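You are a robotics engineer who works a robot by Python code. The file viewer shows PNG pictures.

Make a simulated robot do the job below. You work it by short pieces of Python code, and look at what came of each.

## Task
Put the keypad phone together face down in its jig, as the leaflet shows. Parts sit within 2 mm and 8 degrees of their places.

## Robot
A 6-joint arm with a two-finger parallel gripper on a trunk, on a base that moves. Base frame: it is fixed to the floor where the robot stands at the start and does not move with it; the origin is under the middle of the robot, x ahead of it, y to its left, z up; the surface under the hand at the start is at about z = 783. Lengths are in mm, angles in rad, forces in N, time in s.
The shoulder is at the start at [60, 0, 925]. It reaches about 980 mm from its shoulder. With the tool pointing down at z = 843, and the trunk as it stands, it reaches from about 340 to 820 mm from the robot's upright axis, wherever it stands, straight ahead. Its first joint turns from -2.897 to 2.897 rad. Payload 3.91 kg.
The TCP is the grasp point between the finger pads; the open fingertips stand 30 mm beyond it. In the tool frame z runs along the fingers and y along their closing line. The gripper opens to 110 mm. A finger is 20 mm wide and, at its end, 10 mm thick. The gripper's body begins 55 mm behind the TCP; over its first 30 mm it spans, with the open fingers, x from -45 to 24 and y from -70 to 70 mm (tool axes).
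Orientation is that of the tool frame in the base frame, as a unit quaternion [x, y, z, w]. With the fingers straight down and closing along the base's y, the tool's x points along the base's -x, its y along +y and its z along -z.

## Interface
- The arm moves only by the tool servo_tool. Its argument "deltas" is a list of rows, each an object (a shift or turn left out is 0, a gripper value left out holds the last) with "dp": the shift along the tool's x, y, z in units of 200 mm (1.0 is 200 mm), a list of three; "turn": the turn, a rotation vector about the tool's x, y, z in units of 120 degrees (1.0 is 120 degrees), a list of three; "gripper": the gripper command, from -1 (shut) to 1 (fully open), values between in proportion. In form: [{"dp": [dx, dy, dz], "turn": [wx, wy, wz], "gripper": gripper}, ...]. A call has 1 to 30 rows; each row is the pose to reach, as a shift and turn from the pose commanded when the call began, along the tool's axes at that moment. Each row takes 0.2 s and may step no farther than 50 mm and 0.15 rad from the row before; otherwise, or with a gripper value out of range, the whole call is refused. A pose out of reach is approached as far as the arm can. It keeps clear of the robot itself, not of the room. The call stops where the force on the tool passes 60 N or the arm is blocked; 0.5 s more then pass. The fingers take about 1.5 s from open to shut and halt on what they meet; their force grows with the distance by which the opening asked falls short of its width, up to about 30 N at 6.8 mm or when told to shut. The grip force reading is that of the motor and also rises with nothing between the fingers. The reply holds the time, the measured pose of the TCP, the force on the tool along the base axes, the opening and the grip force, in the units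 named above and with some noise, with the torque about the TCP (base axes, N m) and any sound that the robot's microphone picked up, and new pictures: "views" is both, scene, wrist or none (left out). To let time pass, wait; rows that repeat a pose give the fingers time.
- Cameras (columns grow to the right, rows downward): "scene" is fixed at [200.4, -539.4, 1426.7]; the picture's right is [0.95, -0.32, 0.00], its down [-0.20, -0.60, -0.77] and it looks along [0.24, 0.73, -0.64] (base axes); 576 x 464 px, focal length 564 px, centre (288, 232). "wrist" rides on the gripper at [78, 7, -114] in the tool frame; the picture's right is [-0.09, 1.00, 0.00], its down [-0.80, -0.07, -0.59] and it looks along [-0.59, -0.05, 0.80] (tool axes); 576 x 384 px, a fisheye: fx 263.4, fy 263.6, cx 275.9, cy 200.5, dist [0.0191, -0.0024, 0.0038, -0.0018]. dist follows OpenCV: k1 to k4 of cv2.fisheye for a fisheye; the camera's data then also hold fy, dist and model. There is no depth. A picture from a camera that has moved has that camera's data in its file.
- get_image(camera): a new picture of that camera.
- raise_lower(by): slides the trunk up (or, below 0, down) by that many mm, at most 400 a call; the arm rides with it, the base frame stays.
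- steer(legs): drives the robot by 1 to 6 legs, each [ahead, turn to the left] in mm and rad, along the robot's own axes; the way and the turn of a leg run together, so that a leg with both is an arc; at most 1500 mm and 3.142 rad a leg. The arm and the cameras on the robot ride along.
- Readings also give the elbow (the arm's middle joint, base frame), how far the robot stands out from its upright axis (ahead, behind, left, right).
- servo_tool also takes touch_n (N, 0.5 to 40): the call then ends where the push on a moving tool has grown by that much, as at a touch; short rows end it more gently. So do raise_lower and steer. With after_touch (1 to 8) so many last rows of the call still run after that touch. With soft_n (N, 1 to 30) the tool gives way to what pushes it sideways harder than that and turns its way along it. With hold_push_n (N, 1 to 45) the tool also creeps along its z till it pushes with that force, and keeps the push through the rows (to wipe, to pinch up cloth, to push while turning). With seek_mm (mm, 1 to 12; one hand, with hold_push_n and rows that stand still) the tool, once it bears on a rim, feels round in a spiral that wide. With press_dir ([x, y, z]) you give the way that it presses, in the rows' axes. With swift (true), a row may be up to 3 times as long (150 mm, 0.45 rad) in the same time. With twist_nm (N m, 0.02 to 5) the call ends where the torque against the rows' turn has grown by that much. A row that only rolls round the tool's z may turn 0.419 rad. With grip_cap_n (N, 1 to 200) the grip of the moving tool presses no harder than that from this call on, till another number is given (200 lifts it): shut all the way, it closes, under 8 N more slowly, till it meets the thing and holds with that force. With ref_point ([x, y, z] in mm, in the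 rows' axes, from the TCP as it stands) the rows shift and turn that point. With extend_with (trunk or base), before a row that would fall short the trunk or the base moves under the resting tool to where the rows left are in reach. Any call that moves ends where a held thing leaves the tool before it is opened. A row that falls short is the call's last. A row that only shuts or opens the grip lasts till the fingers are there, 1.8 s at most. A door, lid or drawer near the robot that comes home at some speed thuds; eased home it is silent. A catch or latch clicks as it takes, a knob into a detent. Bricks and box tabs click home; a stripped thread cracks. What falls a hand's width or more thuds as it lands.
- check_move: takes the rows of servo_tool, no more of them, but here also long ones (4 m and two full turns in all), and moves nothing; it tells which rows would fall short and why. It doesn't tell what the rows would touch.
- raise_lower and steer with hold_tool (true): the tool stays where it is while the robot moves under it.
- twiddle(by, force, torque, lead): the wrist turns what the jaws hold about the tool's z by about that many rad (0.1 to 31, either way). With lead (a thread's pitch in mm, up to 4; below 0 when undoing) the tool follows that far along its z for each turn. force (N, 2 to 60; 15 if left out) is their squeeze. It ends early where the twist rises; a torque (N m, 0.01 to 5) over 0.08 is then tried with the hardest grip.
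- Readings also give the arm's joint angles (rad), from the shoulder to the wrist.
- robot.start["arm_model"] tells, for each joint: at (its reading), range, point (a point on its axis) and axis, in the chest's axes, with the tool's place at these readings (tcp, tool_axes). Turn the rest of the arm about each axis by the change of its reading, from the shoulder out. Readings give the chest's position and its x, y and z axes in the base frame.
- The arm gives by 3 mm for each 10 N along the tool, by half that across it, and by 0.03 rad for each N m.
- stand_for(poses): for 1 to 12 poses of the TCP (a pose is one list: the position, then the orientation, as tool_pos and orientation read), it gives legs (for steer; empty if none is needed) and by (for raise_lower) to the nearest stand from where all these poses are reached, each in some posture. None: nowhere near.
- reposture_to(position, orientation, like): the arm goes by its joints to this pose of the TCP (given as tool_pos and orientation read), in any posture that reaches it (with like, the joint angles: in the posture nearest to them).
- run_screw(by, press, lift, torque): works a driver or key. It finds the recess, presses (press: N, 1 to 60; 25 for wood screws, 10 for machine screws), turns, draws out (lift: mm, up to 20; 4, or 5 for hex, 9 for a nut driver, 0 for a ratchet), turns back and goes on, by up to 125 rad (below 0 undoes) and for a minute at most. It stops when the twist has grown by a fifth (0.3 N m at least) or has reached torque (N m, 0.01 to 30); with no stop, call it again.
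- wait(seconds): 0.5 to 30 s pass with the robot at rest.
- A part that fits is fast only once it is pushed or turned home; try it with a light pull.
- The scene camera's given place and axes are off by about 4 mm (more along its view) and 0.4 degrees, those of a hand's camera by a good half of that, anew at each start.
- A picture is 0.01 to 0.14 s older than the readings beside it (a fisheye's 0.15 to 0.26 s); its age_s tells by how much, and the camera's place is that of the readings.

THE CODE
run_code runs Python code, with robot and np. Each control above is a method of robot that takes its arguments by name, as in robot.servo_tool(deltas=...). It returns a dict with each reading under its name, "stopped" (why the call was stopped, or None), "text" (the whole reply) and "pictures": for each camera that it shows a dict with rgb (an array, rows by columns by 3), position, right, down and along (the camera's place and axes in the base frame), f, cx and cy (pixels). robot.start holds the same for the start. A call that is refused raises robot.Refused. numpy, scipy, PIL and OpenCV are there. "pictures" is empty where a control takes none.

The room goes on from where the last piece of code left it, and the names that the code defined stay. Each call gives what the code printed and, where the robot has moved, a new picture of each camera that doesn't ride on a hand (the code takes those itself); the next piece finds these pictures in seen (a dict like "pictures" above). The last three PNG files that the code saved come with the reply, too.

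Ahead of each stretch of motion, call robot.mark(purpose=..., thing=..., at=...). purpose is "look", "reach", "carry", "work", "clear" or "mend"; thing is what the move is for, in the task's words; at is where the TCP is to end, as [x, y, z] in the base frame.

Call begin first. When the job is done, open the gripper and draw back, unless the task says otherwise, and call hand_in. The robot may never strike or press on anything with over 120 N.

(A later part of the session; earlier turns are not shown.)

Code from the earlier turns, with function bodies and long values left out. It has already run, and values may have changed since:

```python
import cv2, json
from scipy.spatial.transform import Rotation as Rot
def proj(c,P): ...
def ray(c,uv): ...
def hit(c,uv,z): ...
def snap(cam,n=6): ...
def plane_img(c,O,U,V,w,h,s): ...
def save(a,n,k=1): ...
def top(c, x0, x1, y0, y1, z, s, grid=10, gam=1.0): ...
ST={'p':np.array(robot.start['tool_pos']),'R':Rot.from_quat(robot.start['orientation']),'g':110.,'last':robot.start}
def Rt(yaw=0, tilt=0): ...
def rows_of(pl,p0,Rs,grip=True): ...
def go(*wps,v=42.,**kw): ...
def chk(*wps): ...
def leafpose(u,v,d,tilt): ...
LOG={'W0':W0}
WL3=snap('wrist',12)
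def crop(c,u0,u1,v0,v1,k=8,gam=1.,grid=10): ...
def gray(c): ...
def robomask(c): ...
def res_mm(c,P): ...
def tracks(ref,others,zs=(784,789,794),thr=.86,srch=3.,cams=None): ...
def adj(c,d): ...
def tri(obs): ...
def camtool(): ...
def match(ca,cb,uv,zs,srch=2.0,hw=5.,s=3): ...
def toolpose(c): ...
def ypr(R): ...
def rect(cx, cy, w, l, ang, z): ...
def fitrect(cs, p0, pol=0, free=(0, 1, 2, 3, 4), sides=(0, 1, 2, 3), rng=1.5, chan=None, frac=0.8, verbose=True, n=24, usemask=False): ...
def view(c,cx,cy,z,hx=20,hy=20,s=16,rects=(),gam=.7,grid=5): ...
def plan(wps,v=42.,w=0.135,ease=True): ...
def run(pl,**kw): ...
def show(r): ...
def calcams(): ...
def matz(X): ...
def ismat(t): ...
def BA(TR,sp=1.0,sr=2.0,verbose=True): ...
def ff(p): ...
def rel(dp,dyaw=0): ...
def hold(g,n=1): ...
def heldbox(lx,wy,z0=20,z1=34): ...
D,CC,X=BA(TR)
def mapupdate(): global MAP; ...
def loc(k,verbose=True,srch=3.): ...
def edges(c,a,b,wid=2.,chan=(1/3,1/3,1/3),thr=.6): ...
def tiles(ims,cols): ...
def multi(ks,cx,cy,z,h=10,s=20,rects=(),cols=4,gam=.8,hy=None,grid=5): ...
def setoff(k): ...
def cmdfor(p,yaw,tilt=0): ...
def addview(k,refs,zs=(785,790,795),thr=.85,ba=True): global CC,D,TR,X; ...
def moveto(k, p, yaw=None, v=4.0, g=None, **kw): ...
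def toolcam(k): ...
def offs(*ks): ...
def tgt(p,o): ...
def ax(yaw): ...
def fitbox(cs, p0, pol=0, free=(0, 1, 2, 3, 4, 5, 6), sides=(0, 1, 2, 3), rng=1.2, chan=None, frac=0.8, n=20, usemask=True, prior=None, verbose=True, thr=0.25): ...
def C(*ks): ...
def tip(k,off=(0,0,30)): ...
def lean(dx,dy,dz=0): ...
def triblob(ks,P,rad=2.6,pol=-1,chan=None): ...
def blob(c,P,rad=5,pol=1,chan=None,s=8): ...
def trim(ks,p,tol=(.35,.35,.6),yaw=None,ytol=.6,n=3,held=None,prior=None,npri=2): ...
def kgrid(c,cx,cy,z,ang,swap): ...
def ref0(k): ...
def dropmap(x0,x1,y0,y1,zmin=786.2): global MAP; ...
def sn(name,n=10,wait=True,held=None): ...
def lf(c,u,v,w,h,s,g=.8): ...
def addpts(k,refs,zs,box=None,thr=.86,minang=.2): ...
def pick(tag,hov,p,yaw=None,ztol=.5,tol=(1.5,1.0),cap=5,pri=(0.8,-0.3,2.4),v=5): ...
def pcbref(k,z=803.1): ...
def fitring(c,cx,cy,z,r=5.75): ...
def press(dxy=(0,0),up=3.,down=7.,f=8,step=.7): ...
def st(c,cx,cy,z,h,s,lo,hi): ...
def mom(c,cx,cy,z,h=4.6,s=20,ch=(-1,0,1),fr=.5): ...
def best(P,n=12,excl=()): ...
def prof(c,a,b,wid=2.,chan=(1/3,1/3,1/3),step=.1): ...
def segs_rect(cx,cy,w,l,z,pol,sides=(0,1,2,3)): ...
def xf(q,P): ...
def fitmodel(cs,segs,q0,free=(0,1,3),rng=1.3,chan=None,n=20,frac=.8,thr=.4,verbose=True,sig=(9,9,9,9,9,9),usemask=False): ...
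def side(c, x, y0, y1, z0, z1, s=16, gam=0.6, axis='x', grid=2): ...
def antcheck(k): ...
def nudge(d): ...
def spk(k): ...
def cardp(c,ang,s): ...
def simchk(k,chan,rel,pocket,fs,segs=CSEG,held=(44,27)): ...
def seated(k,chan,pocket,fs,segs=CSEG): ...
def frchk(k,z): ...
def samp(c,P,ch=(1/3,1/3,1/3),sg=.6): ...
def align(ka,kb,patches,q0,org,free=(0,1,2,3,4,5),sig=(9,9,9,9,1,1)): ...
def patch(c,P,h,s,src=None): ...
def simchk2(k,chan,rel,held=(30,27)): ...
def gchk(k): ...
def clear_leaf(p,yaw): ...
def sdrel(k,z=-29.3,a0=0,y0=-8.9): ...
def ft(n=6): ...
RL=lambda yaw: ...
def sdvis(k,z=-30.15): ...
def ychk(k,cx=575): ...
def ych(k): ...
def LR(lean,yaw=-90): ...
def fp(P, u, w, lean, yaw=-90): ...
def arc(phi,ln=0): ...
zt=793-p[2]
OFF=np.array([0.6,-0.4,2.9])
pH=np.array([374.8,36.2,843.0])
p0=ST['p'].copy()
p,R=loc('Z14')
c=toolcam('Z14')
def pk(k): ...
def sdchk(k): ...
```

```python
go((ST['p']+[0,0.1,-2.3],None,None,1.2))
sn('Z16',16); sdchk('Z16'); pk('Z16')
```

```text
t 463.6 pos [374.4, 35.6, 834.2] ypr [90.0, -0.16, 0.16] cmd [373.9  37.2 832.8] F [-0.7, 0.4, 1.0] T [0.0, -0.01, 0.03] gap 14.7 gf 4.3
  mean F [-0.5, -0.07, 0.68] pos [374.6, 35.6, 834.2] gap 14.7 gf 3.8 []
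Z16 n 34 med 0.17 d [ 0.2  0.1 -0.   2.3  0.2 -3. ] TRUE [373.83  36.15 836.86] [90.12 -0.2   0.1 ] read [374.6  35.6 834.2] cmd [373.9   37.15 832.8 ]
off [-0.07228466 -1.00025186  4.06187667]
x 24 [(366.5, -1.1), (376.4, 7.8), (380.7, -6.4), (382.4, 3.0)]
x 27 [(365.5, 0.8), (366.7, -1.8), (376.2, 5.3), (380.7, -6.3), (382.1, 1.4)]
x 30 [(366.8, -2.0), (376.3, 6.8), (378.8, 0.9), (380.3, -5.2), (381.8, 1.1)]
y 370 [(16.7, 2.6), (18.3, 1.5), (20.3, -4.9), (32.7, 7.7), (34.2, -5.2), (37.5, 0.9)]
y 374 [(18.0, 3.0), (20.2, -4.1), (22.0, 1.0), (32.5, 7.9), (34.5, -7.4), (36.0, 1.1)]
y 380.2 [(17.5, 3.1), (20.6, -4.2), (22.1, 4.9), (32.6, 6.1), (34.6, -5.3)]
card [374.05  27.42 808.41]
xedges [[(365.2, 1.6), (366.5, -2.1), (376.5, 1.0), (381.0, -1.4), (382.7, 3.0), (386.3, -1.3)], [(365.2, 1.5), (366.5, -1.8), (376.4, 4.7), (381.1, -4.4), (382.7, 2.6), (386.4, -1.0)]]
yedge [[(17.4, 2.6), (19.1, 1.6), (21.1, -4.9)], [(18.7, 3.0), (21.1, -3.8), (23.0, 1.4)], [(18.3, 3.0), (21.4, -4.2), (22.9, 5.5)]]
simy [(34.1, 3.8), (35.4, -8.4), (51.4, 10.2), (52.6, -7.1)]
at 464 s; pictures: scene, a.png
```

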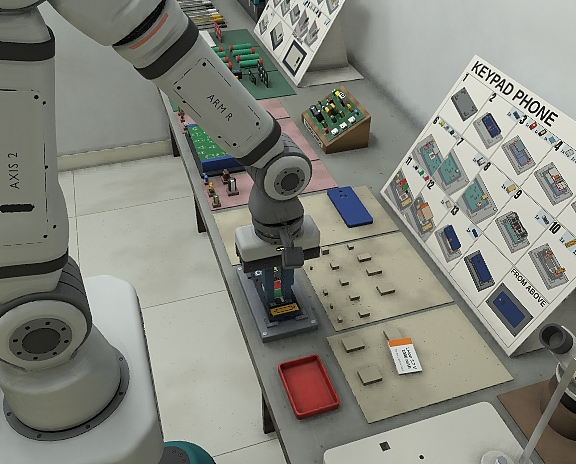

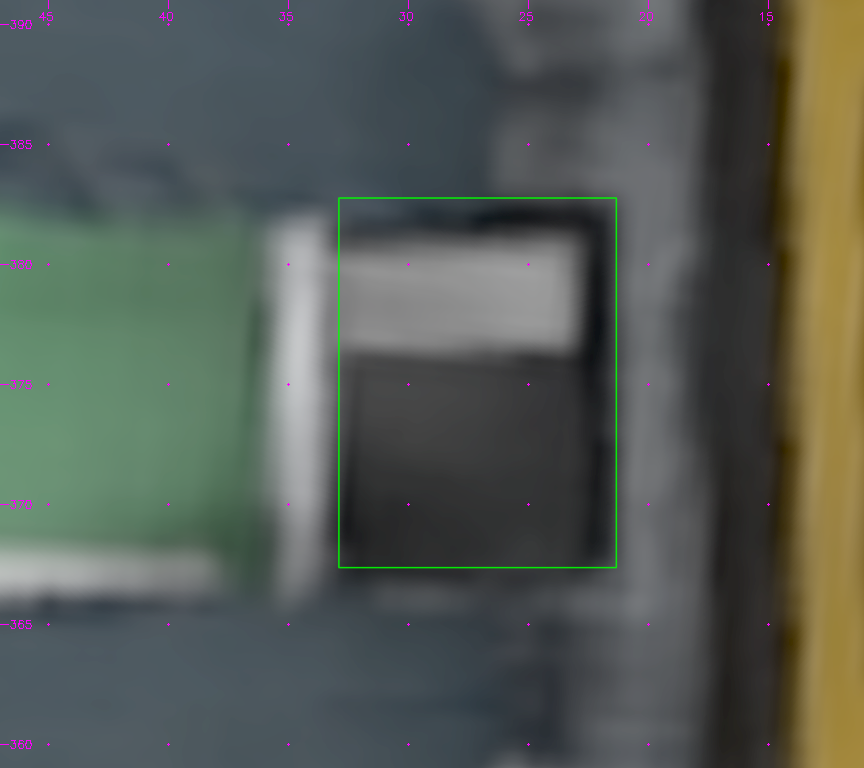

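```python
nudge([0.85,-0.1,0.1])
sn('Z17',16); sdchk('Z17'); pk('Z17')
```

```text
t 464.6 pos [375.4, 36.7, 835.8] ypr [89.84, -0.16, 0.16] cmd [374.8  37.1 832.9] F [-1.4, -0.8, 0.3] T [0.04, 0.01, 0.01] gap 14.7 gf 3.7
  mean F [0.09, 0.13, 0.36] pos [375.5, 36.8, 835.8] gap 14.7 gf 3.6 []
Z17 n 34 med 0.17 d [ 2.2  0.8 -0.4  0.6 -0.2 -3.4] TRUE [375.29  36.78 836.86] [90.13 -0.15  0.06] read [375.5  36.8 835.8] cmd [374.75  37.05 832.9 ]
off [ 0.54231064 -0.26906637  3.95792768]
x 24 [(367.2, -1.1), (368.5, 1.0), (377.9, 7.7), (382.1, -5.2), (383.2, 2.3)]
x 27 [(367.0, -1.1), (377.9, 5.4), (381.8, -5.6), (382.8, 2.1), (383.5, -3.2)]
x 30 [(367.2, -1.7), (377.8, 6.9), (380.2, 1.0), (381.7, -4.6), (383.6, -1.3)]
y 370 [(16.7, 2.3), (19.0, 1.5), (20.4, -5.5), (22.2, 1.0), (33.3, 6.7), (34.5, -4.7)]
y 374 [(16.9, 3.3), (18.9, 1.8), (20.2, -4.3), (22.2, 0.9), (33.1, 8.0), (34.5, -8.8), (36.0, 1.3)]
y 380.2 [(18.2, 2.8), (20.3, -5.4), (22.8, 7.8), (31.9, -0.8), (33.3, 5.6), (34.6, -5.4)]
card [375.53  28.03 808.41]
xedges [[(362.2, -1.2), (367.7, -2.6), (383.0, 4.6), (387.2, -1.5)], [(362.2, -0.8), (367.7, -2.5), (378.0, 1.8), (383.1, 3.8), (387.1, -1.5)]]
yedge [[(17.5, 2.3), (19.8, 1.5), (21.2, -5.5), (23.1, 1.0)], [(17.6, 3.5), (19.6, 1.6), (21.0, -4.0), (23.2, 0.9)], [(17.6, 1.8), (19.0, 2.4), (21.1, -5.4), (23.6, 7.8)]]
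simy [(34.3, 6.8), (35.4, -9.7), (51.2, 6.6), (52.9, -9.6)]
at 465 s; pictures: scene, a.png
```

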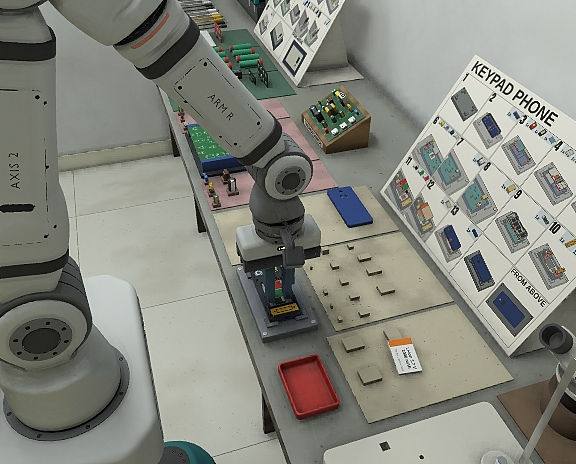

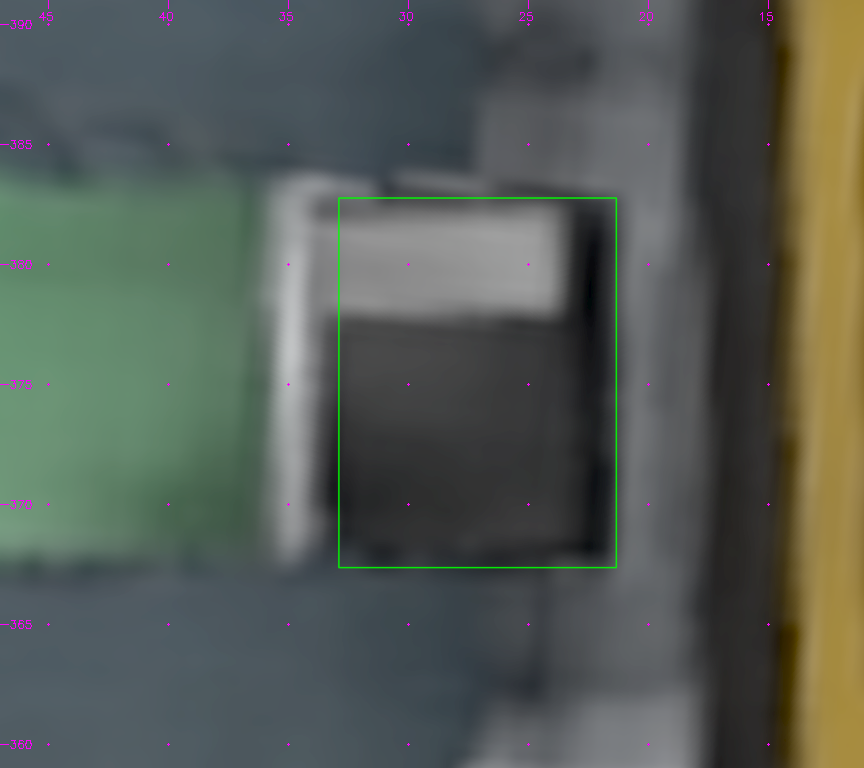

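```python
nudge([-0.35,-0.5,0.0])
sn('Z18',16); sdchk('Z18'); pk('Z18')
```

```text
t 465.5 pos [375.7, 35.9, 834.4] ypr [90.0, -0.32, 0.16] cmd [374.4  36.6 832.9] F [0.0, 1.0, 0.3] T [0.02, -0.02, -0.02] gap 14.7 gf 3.9
  mean F [0.15, -0.12, 0.67] pos [375.7, 35.9, 834.4] gap 14.7 gf 4.1 []
Z18 n 31 med 0.17 d [ 0.8 -0.2 -0.9 -0.  -0.8 -1.9] TRUE [374.95  35.92 836.91] [90.13 -0.16  0.08] read [375.7  35.9 834.4] cmd [374.4   36.55 832.9 ]
off [ 0.54857824 -0.62794363  4.00900797]
x 24 [(377.6, 7.8), (381.6, -5.7), (382.8, 2.4), (383.7, -0.9)]
x 27 [(367.7, -0.9), (377.3, 5.5), (381.5, -5.4), (382.6, 2.1), (383.2, -2.9)]
x 30 [(367.3, -1.2), (377.5, 6.7), (379.9, 0.8), (381.3, -4.9)]
y 370 [(17.9, 2.5), (20.2, -4.9), (32.5, 6.6), (34.2, -3.9)]
y 374 [(17.9, 2.4), (20.4, -3.4), (21.8, 0.8), (32.3, 8.5), (34.4, -8.2), (35.8, 1.6)]
y 380.2 [(17.4, 3.1), (20.5, -4.0), (21.9, 7.4), (32.5, 6.4), (34.5, -5.8)]
card [375.18  27.17 808.46]
xedges [[(367.4, -2.6), (377.6, 2.0), (381.7, -1.1), (382.8, 4.1), (386.9, -1.3)], [(367.4, -1.4), (368.2, 1.0), (377.6, 6.0), (382.1, -4.2), (382.9, 3.1), (386.7, -1.0)]]
yedge [[(18.8, 2.4), (21.1, -4.8)], [(18.7, 2.1), (21.2, -3.5), (22.6, 0.9)], [(18.1, 2.9), (21.3, -4.0), (22.8, 7.5)]]
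simy [(34.1, 1.9), (35.3, -8.7), (51.3, 9.8), (52.8, -7.6)]
at 466 s; pictures: scene, a.png
```

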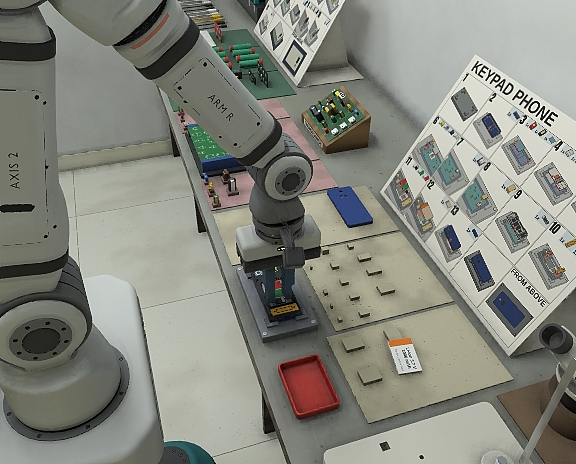

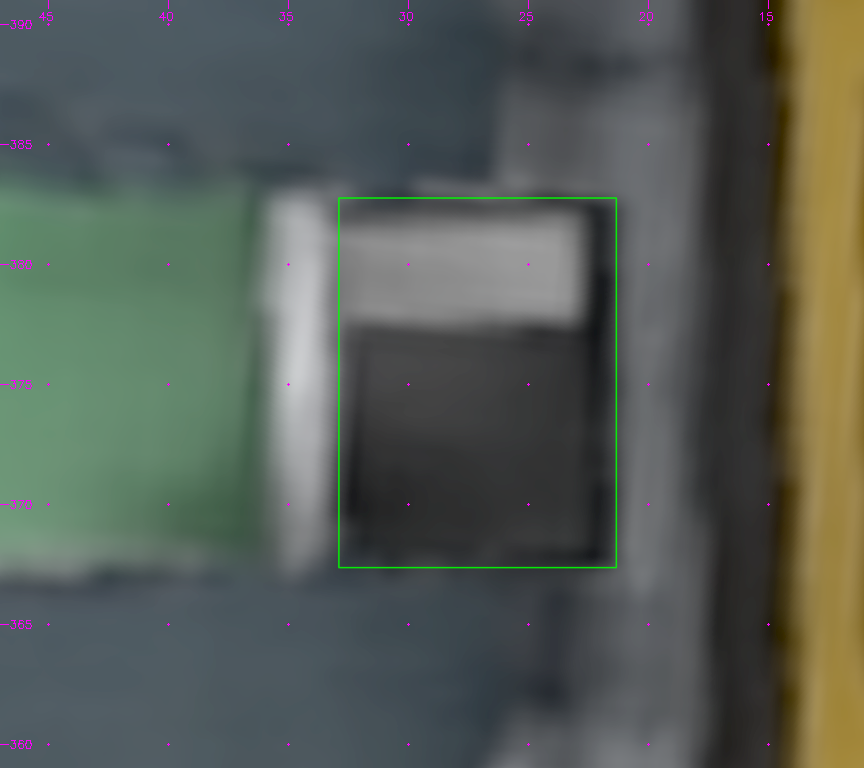

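```python
robot.mark(purpose='clear',thing='microSD card',at=[375,36,837])
run(hold(19.5),grip_cap_n=200)
sn('Z19',20); p,R=loc('Z19'); c=CC['Z19']; z=806.6
for y in (23,27,31): print('x',y,edges(c,(364,y,z),(386,y,z),1.,thr=.8))
for x in (370,374,380.2): print('y',x,edges(c,(x,16,z),(x,38,z),1.2,thr=.8))
save(tiles([st(CC[k],375,29,806.6,13,30,10,150) for k in('Z18','Z19')],2),'a.png',1)
```

```text
t 466.6 pos [375.6, 35.9, 834.4] ypr [90.0, -0.16, 0.16] cmd [374.4  36.6 832.9] F [0.2, 0.1, 0.6] T [-0.02, 0.01, 0.0] gap 19.7 gf 0.0
   > mean force: [-0.05, 0.39, 0.61]
  mean F [-0.2, 0.63, 0.89] pos [375.6, 35.9, 834.4] gap 19.7 gf 0.1 []
Z19 n 31 med 0.16 d [ 0.8 -0.3 -0.9 -0.1 -0.7 -1.9] TRUE [374.88  35.91 836.94] [90.13 -0.16  0.09] read [375.6  35.9 834.4] cmd [374.4   36.55 832.9 ]
x 23 [(364.4, 2.0), (367.3, -4.8), (377.5, 7.0), (381.5, -5.2), (382.8, 8.1), (384.2, -1.3)]
x 27 [(364.6, 3.1), (367.5, -4.3), (377.2, 7.3), (381.4, -5.9), (382.7, 6.5), (385.6, -5.4)]
x 31 [(364.4, 1.7), (367.2, -3.0), (368.6, 0.8), (377.5, 7.5), (381.2, -6.5), (382.9, 8.7), (383.8, -1.6), (385.3, -5.0)]
y 370 [(18.5, 3.7), (21.0, -6.2), (32.8, 4.7), (35.6, -4.6), (37.2, 0.8)]
y 374 [(18.7, 7.0), (21.0, -5.4), (33.1, 8.5), (35.4, -8.0), (36.8, 1.6)]
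y 380.2 [(18.7, 5.2), (20.8, -5.8), (22.1, 5.5), (31.4, -2.8), (33.0, 4.6), (35.5, -4.9)]
at 467 s; pictures: scene, a.png
```

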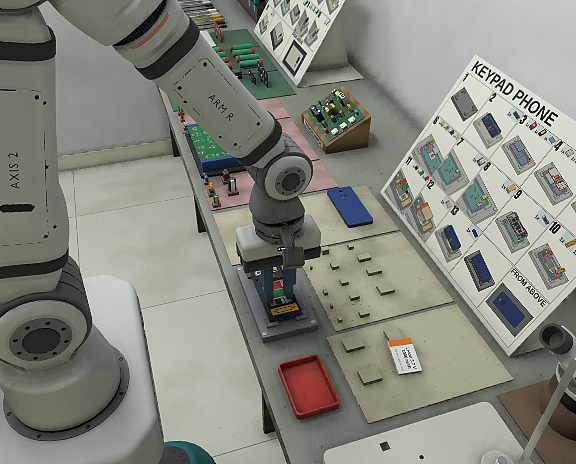

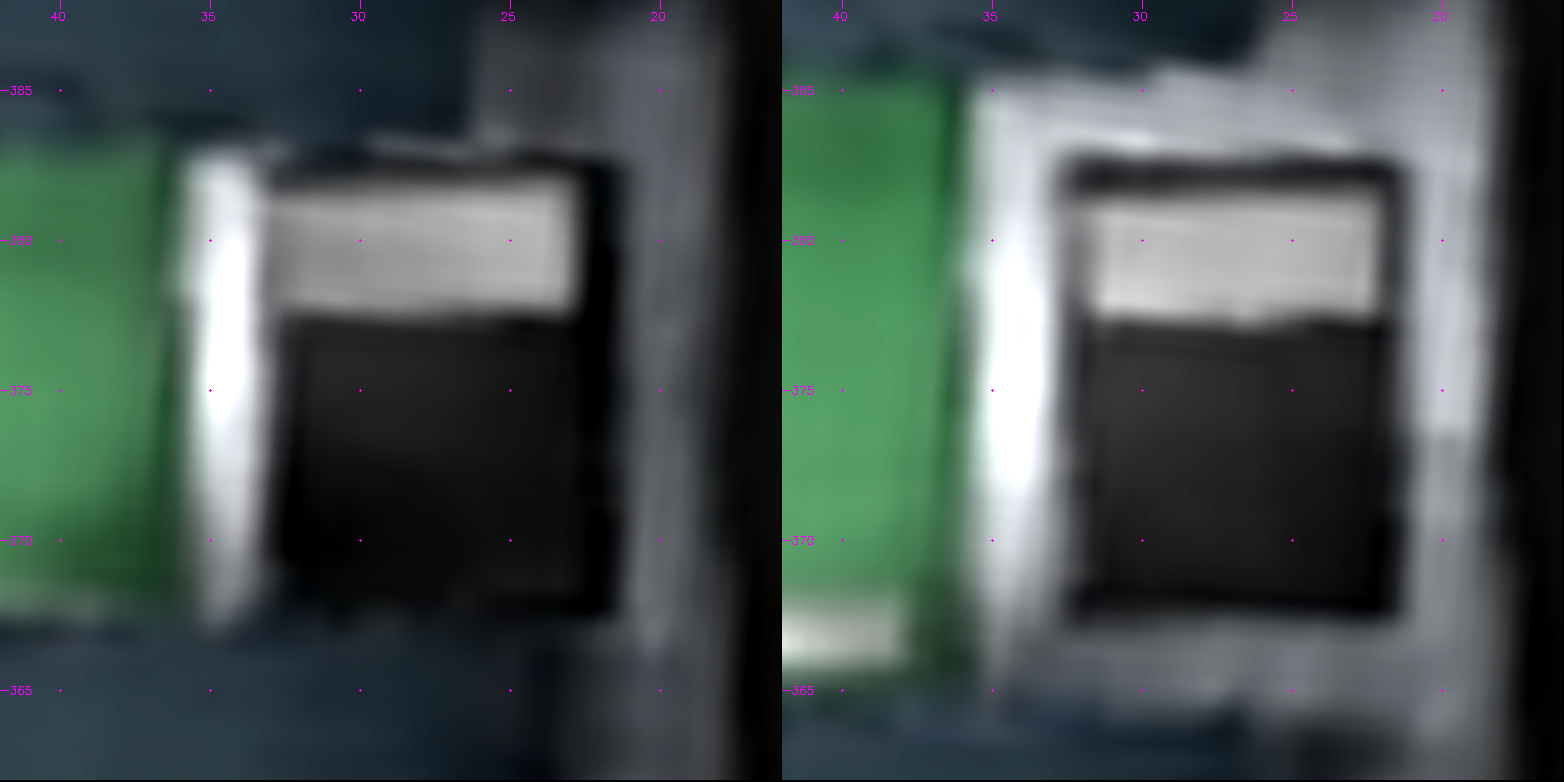

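```python
from scipy.special import erf
def fitsteps(c,z,x0,x1,y0,y1,e0,lv0,sig=None,axis=1,show_=True):
    # raw pixels inside a plane patch, fitted with blurred steps
    Q=proj(c,np.array([[x,y,z] for x in(x0,x1) for y in(y0,y1)])); u0,v0=np.floor(Q.min(0)).astype(int); u1,v1=np.ceil(Q.max(0)).astype(int)
    uu,vv=np.meshgrid(np.arange(u0,u1+1),np.arange(v0,v1+1)); uv=np.c_[uu.ravel(),vv.ravel()].astype(float)
    P=hit(c,uv,z); m=(P[:,0]>x0)&(P[:,0]<x1)&(P[:,1]>y0)&(P[:,1]<y1); s=P[m,axis]; I=c['rgb'][uv[m,1].astype(int),uv[m,0].astype(int)].mean(1)
    return s,I
import matplotlib
```

```text
Traceback (most recent call last):
  File "code248", line 8, in <module>
    import matplotlib
ModuleNotFoundError: No module named 'matplotlib'
at 467 s; pictures: none, as the robot has not moved
```

```python
def plot(sets,x0,x1,y0,y1,W=1100,H=420):
    im=np.full((H,W,3),255,np.uint8)
    for x in np.arange(np.ceil(x0),x1): X=int((x-x0)/(x1-x0)*W); cv2.line(im,(X,0),(X,H),(220,220,220),1); cv2.putText(im,'%g'%x,(X+2,H-4),0,.4,(0,0,0),1)
    for y in np.arange(0,y1,20): Y=int(H-(y-y0)/(y1-y0)*H); cv2.line(im,(0,Y),(W,Y),(230,230,230),1); cv2.putText(im,'%g'%y,(2,Y),0,.4,(0,0,0),1)
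    for (s,I),col in sets:
        for a,b in zip(s,I): cv2.circle(im,(int((a-x0)/(x1-x0)*W),int(H-(b-y0)/(y1-y0)*H)),3,col,-1)
    return im
sn('Z19b',40,wait=False); CC['Z19b']=dict(CC['Z19']); CC['Z19b']['rgb']=LOG['Z19b']['rgb']
ims=[]
for k,z in (('Z19b',806.6),('Z18',808.46),('Z14',815.58)):
    c=CC[k]; dx=0 if k!='Z14' else .3
    ims.append(plot([(fitsteps(c,z,378.3+dx,380.8+dx,17,38,0,0),(255,0,0)),(fitsteps(c,z,372,376,17,38,0,0),(0,0,255))],17,38,0,200))
save(np.vstack(ims),'a.png',1)
```

```text
at 467 s; pictures: a.png
```

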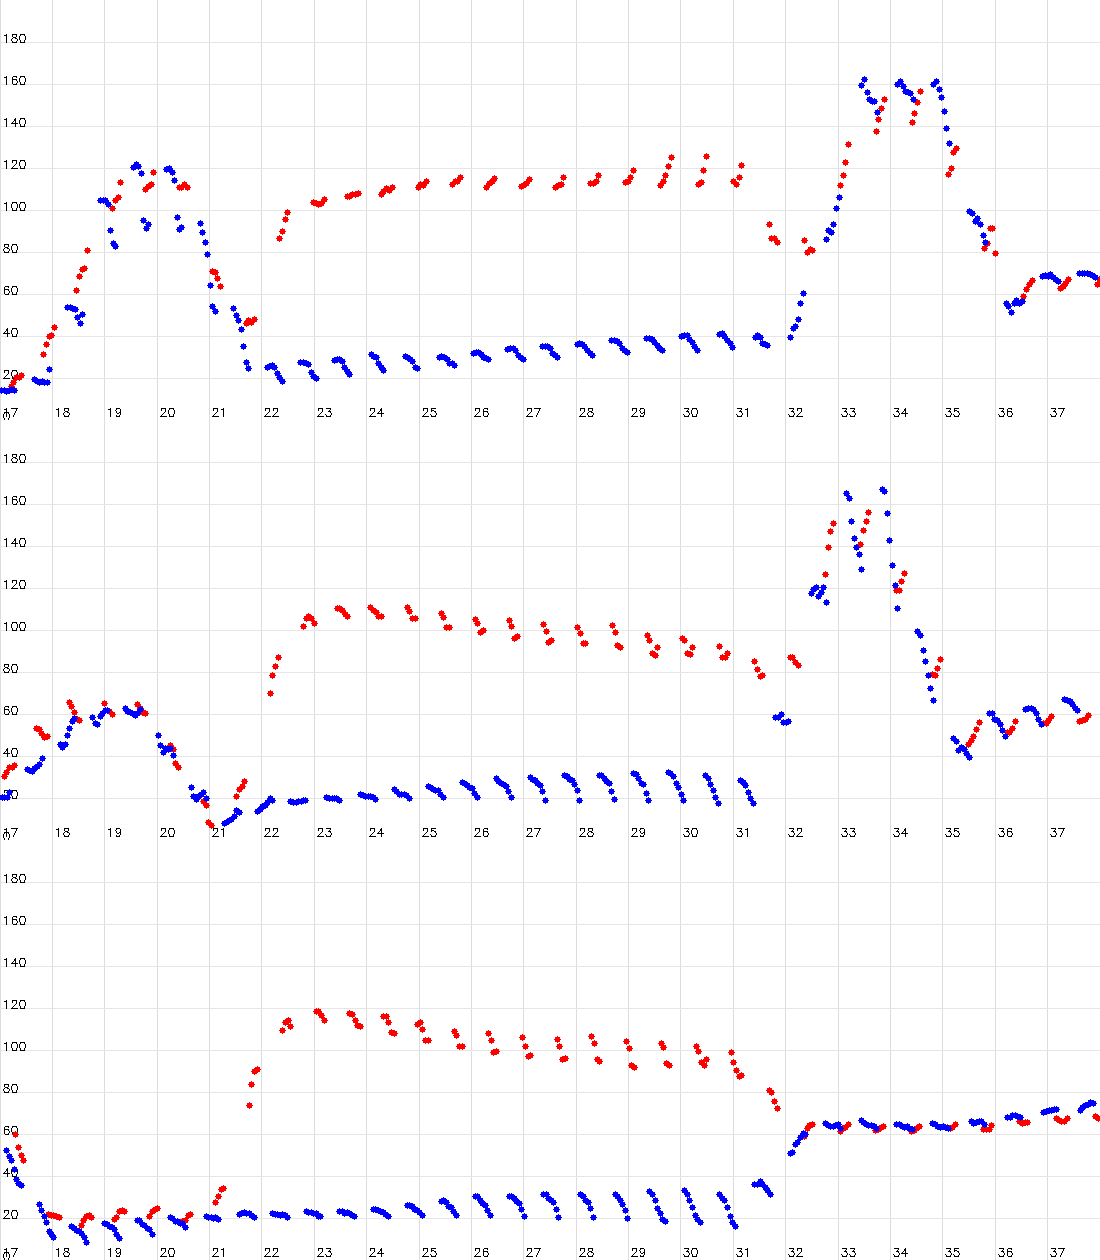

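```python
ks=['E1','F1','H1','G1','W0','S1','V1','V2a']
for k in ks: print(k,CC[k]['position'].round(0),res_mm(CC[k],np.array([513,-114,793.])).round(2))
save(multi(ks,513,-110,793,h=32,s=6.5,cols=4,hy=42),'a.png',1)
save(lf(WL3,85,195,110,110,8),'b.png',1)
save(LOG['Z3']['rgb'][90:210,440:560],'c.png',8)
```

```text
E1 [461.   8. 951.] 1.01
F1 [ 448. -202.  946.] 0.86
H1 [525. -81. 940.] 0.56
G1 [470. 102. 945.] 1.61
W0 [ 352.    1. 1166.] 1.78
S1 [ 198. -536. 1424.] 1.8
V1 [496.  56. 942.] 1.3
V2a [496.  55. 934.] 1.3
at 467 s; pictures: b.png, c.png
```

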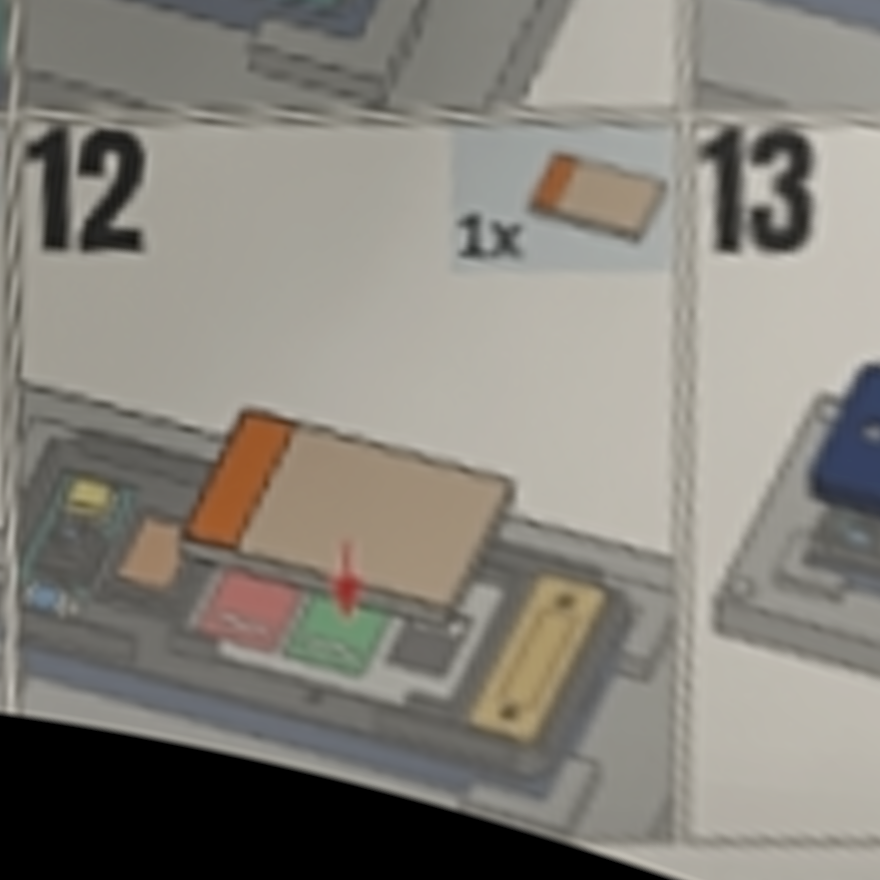

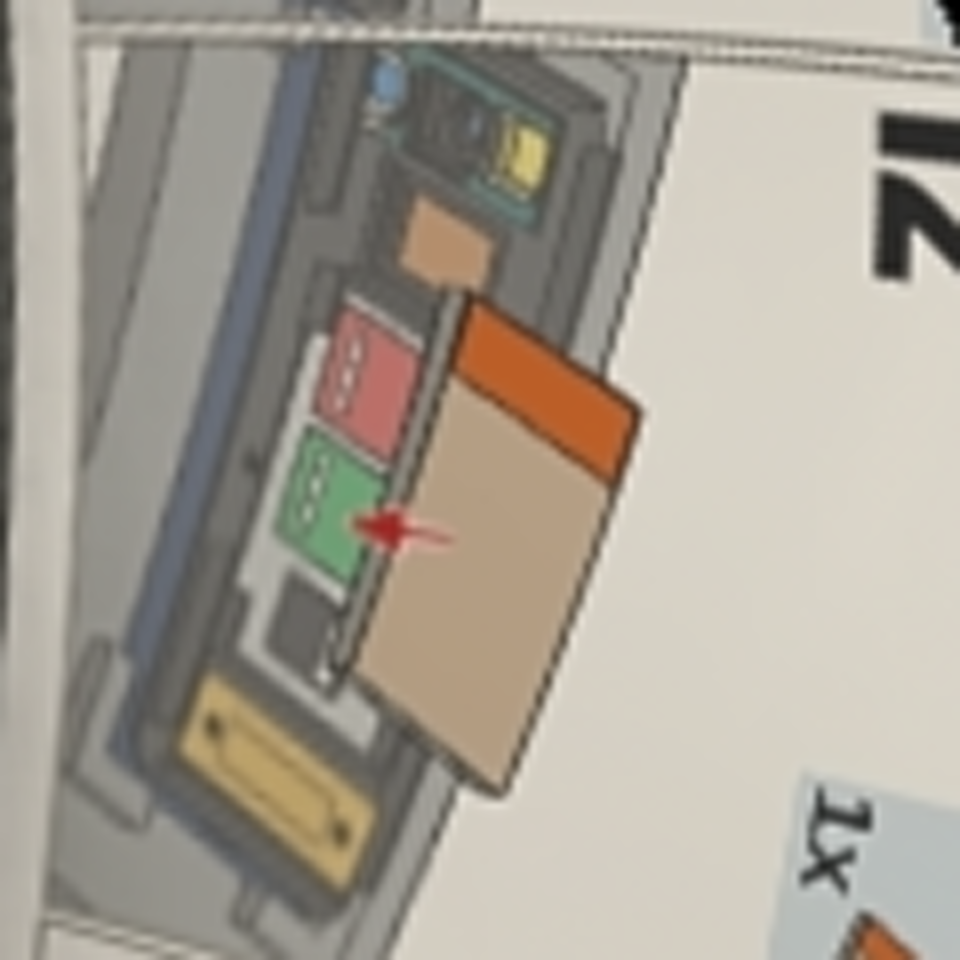

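```python
save(multi(ks,513,-110,793,h=32,s=5.5,cols=4,hy=42),'d.png',1)
save(multi(['Z14','Z6','T31','T30','U10','V1'],375,44,811.5,h=30,s=7,cols=3,hy=40,gam=.55),'e.png',1)
```

```text
at 467 s; pictures: d.png, e.png
```

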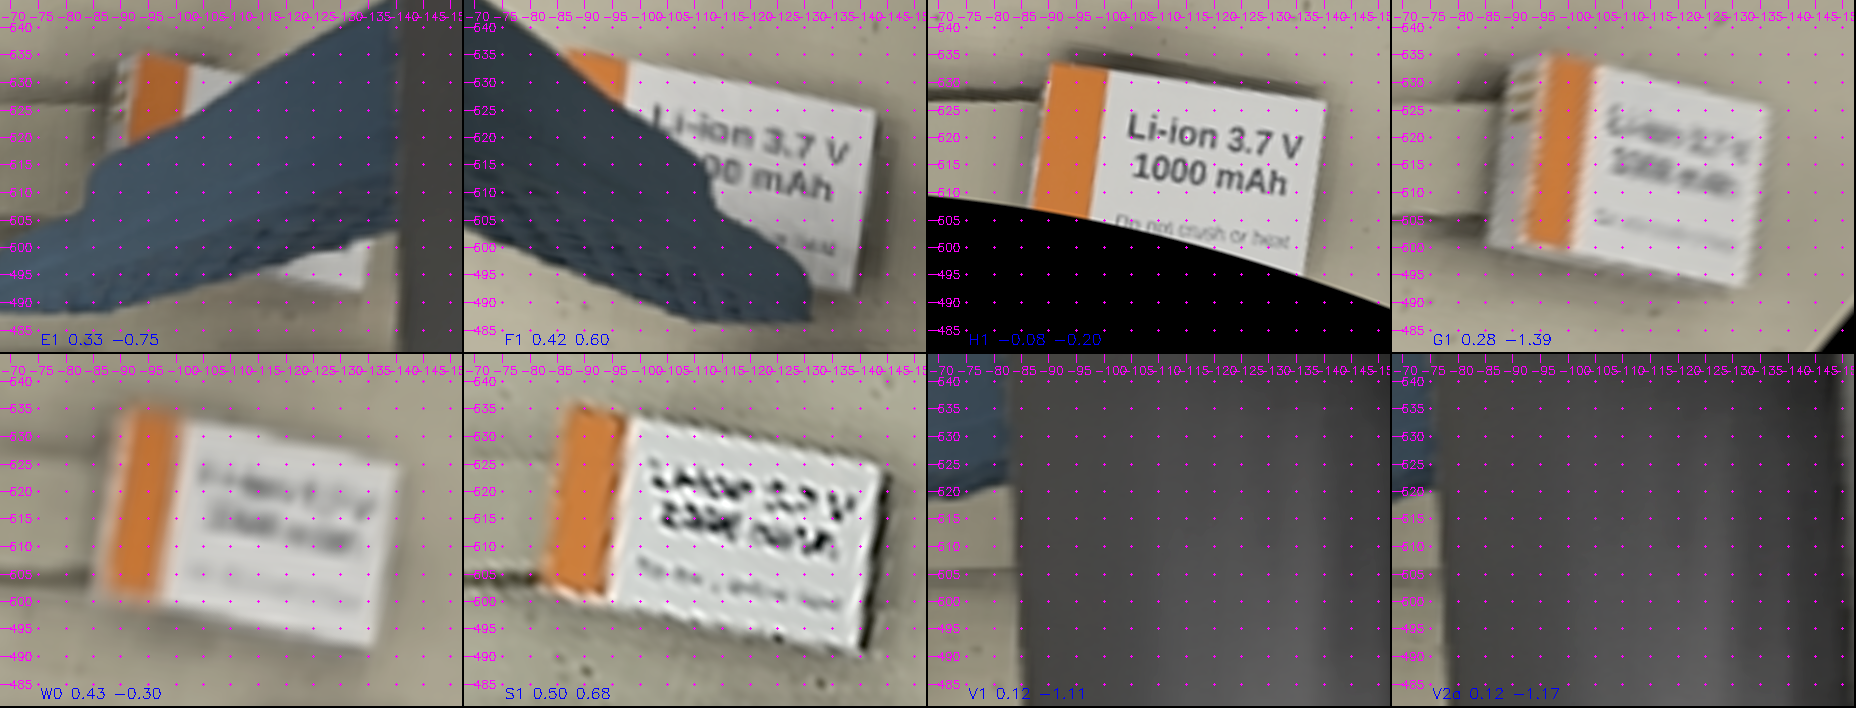

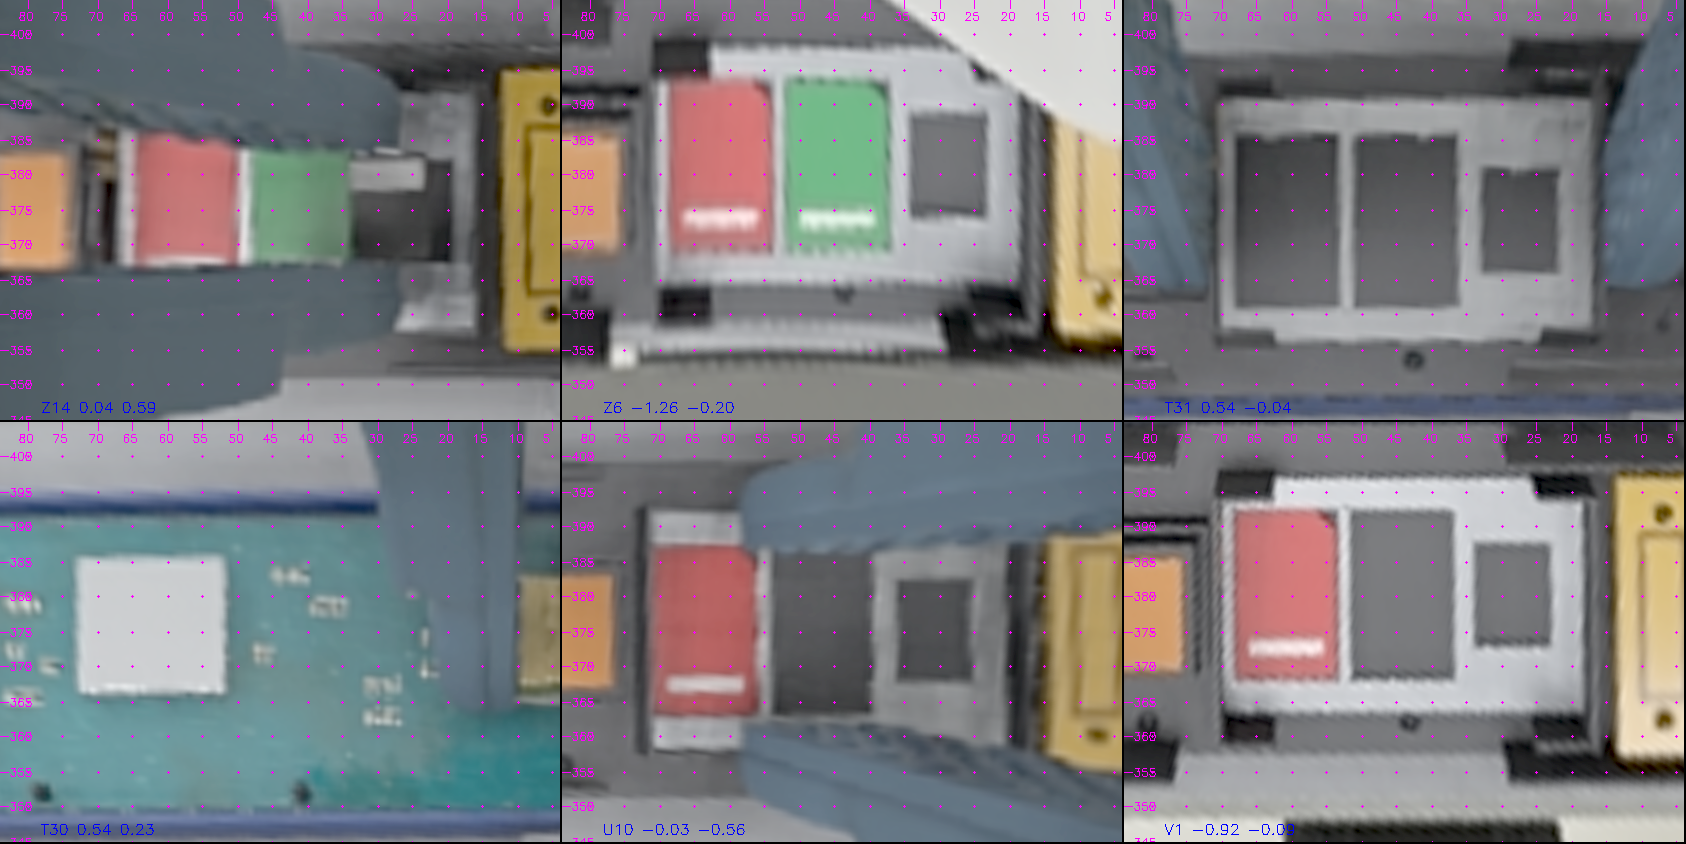

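```python
def bseg(w=34,l=53,ob=(25.7,15.8)):
    S=segs_rect(0,0,w,l,0,1)
    return S
print(bseg())
for l in (52,53):
    q=fitmodel([CC[k] for k in('H1','G1','W0','S1','F1','E1')],bseg(34,l),(513.3,-112.7,793.4,-8,0,7),free=(0,1,2,3,4,5),chan=(0,0,1),verbose=2,usemask=False,thr=1.0)
def drawq(k,q,segs,cx,cy,z,hx,hy,s,gam=.7):
    c=CC[k] if isinstance(k,str) else k; im=view(c,cx,cy,z,hx,hy,s,gam=gam)
    for a,b,_ in segs:
        Q=hit(c,proj(c,xf(q,np.array([a,b]))),z); pts=np.c_[(cy+hy-Q[:,1])*s-.5,(cx+hx-Q[:,0])*s-.5]
        cv2.polylines(im,[np.round(pts*16).astype(np.int32)],False,(0,255,0),1,cv2.LINE_AA,4)
    return im
save(tiles([drawq(k,q,bseg(),513,-112,793,26,36,8) for k in('H1','G1','W0','S1','F1','E1')],3),'d.png',1); QB=q
```

```text
[(array([17. , 26.5,  0. ]), array([-17. ,  26.5,   0. ]), 1), (array([-17. ,  26.5,   0. ]), array([-17. , -26.5,   0. ]), 1), (array([-17. , -26.5,   0. ]), array([ 17. , -26.5,   0. ]), 1), (array([ 17. , -26.5,   0. ]), array([17. , 26.5,  0. ]), 1)]
model [513.42, -113.81, 793.04, -8.22, -0.54, 7.04] [(0, 11, 1.12), (2, 20, 0.14), (3, 20, -0.22), (0, 4, 0.23), (1, 16, -0.23), (2, 20, -0.03), (3, 16, 0.32), (1, 17, -0.12), (2, 20, -0.01), (3, 17, -0.07), (1, 17, 0.3), (2, 7, 0.08), (3, 18, -0.1), (1, 2, 0.07), (2, 10, 0.15), (3, 18, 0.1), (0, 4, 0.74), (1, 6, 0.09), (2, 5, -0.44), (3, 5, 0.09)]
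model [513.4, -113.49, 793.23, -7.83, -0.93, 7.6] [(0, 14, 0.36), (2, 20, 0.1), (3, 20, -0.14), (0, 4, 0.09), (1, 16, -0.29), (2, 20, 0.04), (3, 16, 0.24), (0, 2, 0.88), (1, 17, -0.2), (2, 20, -0.09), (3, 17, -0.1), (1, 18, 0.23), (2, 20, 0.1), (3, 17, -0.1), (1, 3, -0.12), (2, 20, 0.01), (3, 17, 0.0), (0, 4, 0.21), (1, 6, 0.08), (2, 5, -0.49), (3, 5, 0.03)]
at 467 s; pictures: d.png
```

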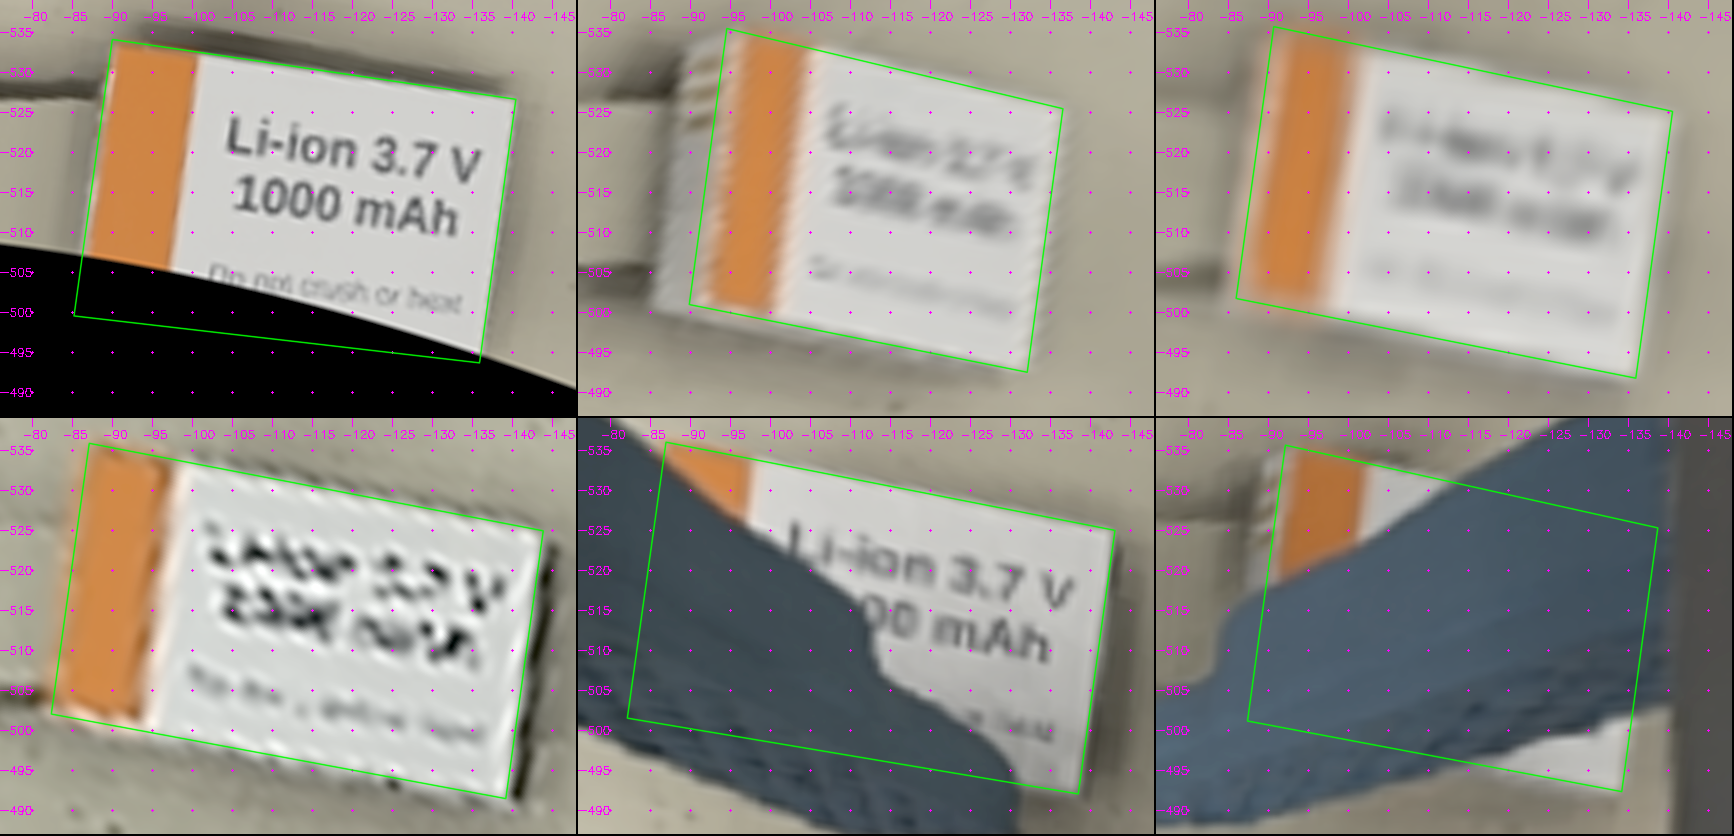

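```python
c=CC['S1']
for z in (785,830,880,930): print(z,hit(c,np.array([[330.,452],[490,402],[545,340]]),z).round(0).tolist())
RB=Rot.from_euler('zyx',[-8,-0.7,7.3],degrees=True)
pG=np.array([513.4,-113.6,793.2])+RB.apply([0,0,30.15-3.5]); RG=RB*Rt(90); print(pG,ypr(RG))
print(pG+RG.apply([100,7,-114]),pG+RG.apply([100,7,-90]))
save(LOG['F1']['rgb'],'d.png',2)
```

```text
785 [[364.0, -213.0, 785.0], [589.0, -212.0, 785.0], [726.0, -147.0, 785.0]]
830 [[352.0, -235.0, 830.0], [562.0, -235.0, 830.0], [689.0, -174.0, 830.0]]
880 [[339.0, -261.0, 880.0], [531.0, -260.0, 880.0], [647.0, -205.0, 880.0]]
930 [[326.0, -286.0, 930.0], [500.0, -286.0, 930.0], [606.0, -235.0, 930.0]]
[ 513.07441693 -116.9860191   819.63201412] [81.93432547 -7.32598948  0.32834748]
[ 490.83404824 -228.69576246  919.98787712] [ 491.12725626 -225.64643944  896.18418711]
at 467 s; pictures: d.png
```

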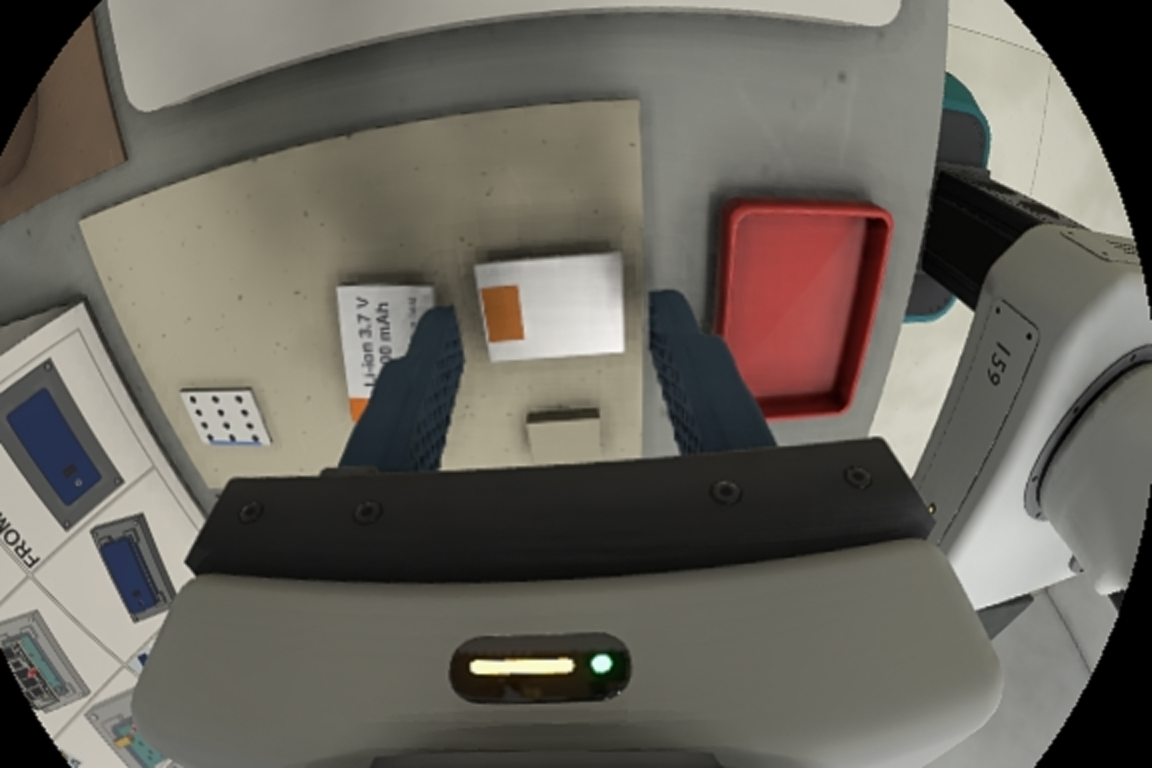

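```python
robot.mark(purpose='reach',thing='battery',at=pG.round(1).tolist())
OFF=np.array([0.4,-0.6,3.3]); nB=RB.apply([0,0,1])
p0=ST['p'].copy()
go((p0+[0,0.3,4],None,19.5,3),(p0+[1,0,17],None,19.5,13),(pG-OFF+nB*24+[-14,16,4],RG,46,36),(pG-OFF+nB*9,RG,46,12),grip_cap_n=200)
sn('B1',12); p,R=loc('B1'); print(p-ST['p'])
q=fitmodel([CC[k] for k in('B1','B1','H1','G1','W0','S1','F1','E1')],bseg(34,52.6),QB,free=(0,1,2,3,4,5),chan=(0,0,1),verbose=2,thr=1.0)
save(drawq('B1',q,bseg(34,52.6),513,-112,793,26,36,14),'d.png',1); save(LOG['B1']['rgb'],'e.png',2)
```

```text
t 470.1 pos [513.9, -117.7, 825.2] ypr [82.18, -7.38, 0.26] cmd [ 512.6 -117.5  825.3] F [0.5, 0.0, 0.6] T [0.01, 0.02, 0.03] gap 45.7 gf 0.0
  mean F [0.11, -0.13, 0.15] pos [513.6, -117.4, 825.3] gap 45.7 gf 0.1 []
B1 n 13 med 0.36 d [ 0.2  0.6  1.2  0.3 -0.8  1.1] TRUE [ 513.5  -117.98  827.48] [82.14 -7.28  0.31] read [ 513.6 -117.4  825.3] cmd [ 512.56 -117.53  825.26]
[ 0.93673755 -0.45152719  2.22531357]
model [513.35, -113.7, 793.14, -7.74, -0.98, 7.48] [(1, 18, -0.0), (2, 20, 0.04), (3, 18, -0.05), (1, 18, -0.0), (2, 20, 0.04), (3, 18, -0.05), (0, 9, 0.71), (2, 20, 0.09), (3, 20, -0.1), (0, 4, 0.35), (1, 17, -0.3), (2, 20, 0.09), (3, 16, 0.24), (1, 17, -0.3), (2, 20, -0.11), (3, 17, -0.1), (1, 18, 0.24), (2, 20, 0.09), (3, 17, -0.0), (1, 3, -0.2), (2, 20, -0.01), (3, 18, 0.05), (0, 4, 0.35), (1, 6, 0.05), (2, 5, -0.51), (3, 5, 0.2)]
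at 471 s; pictures: scene, d.png, e.png
```

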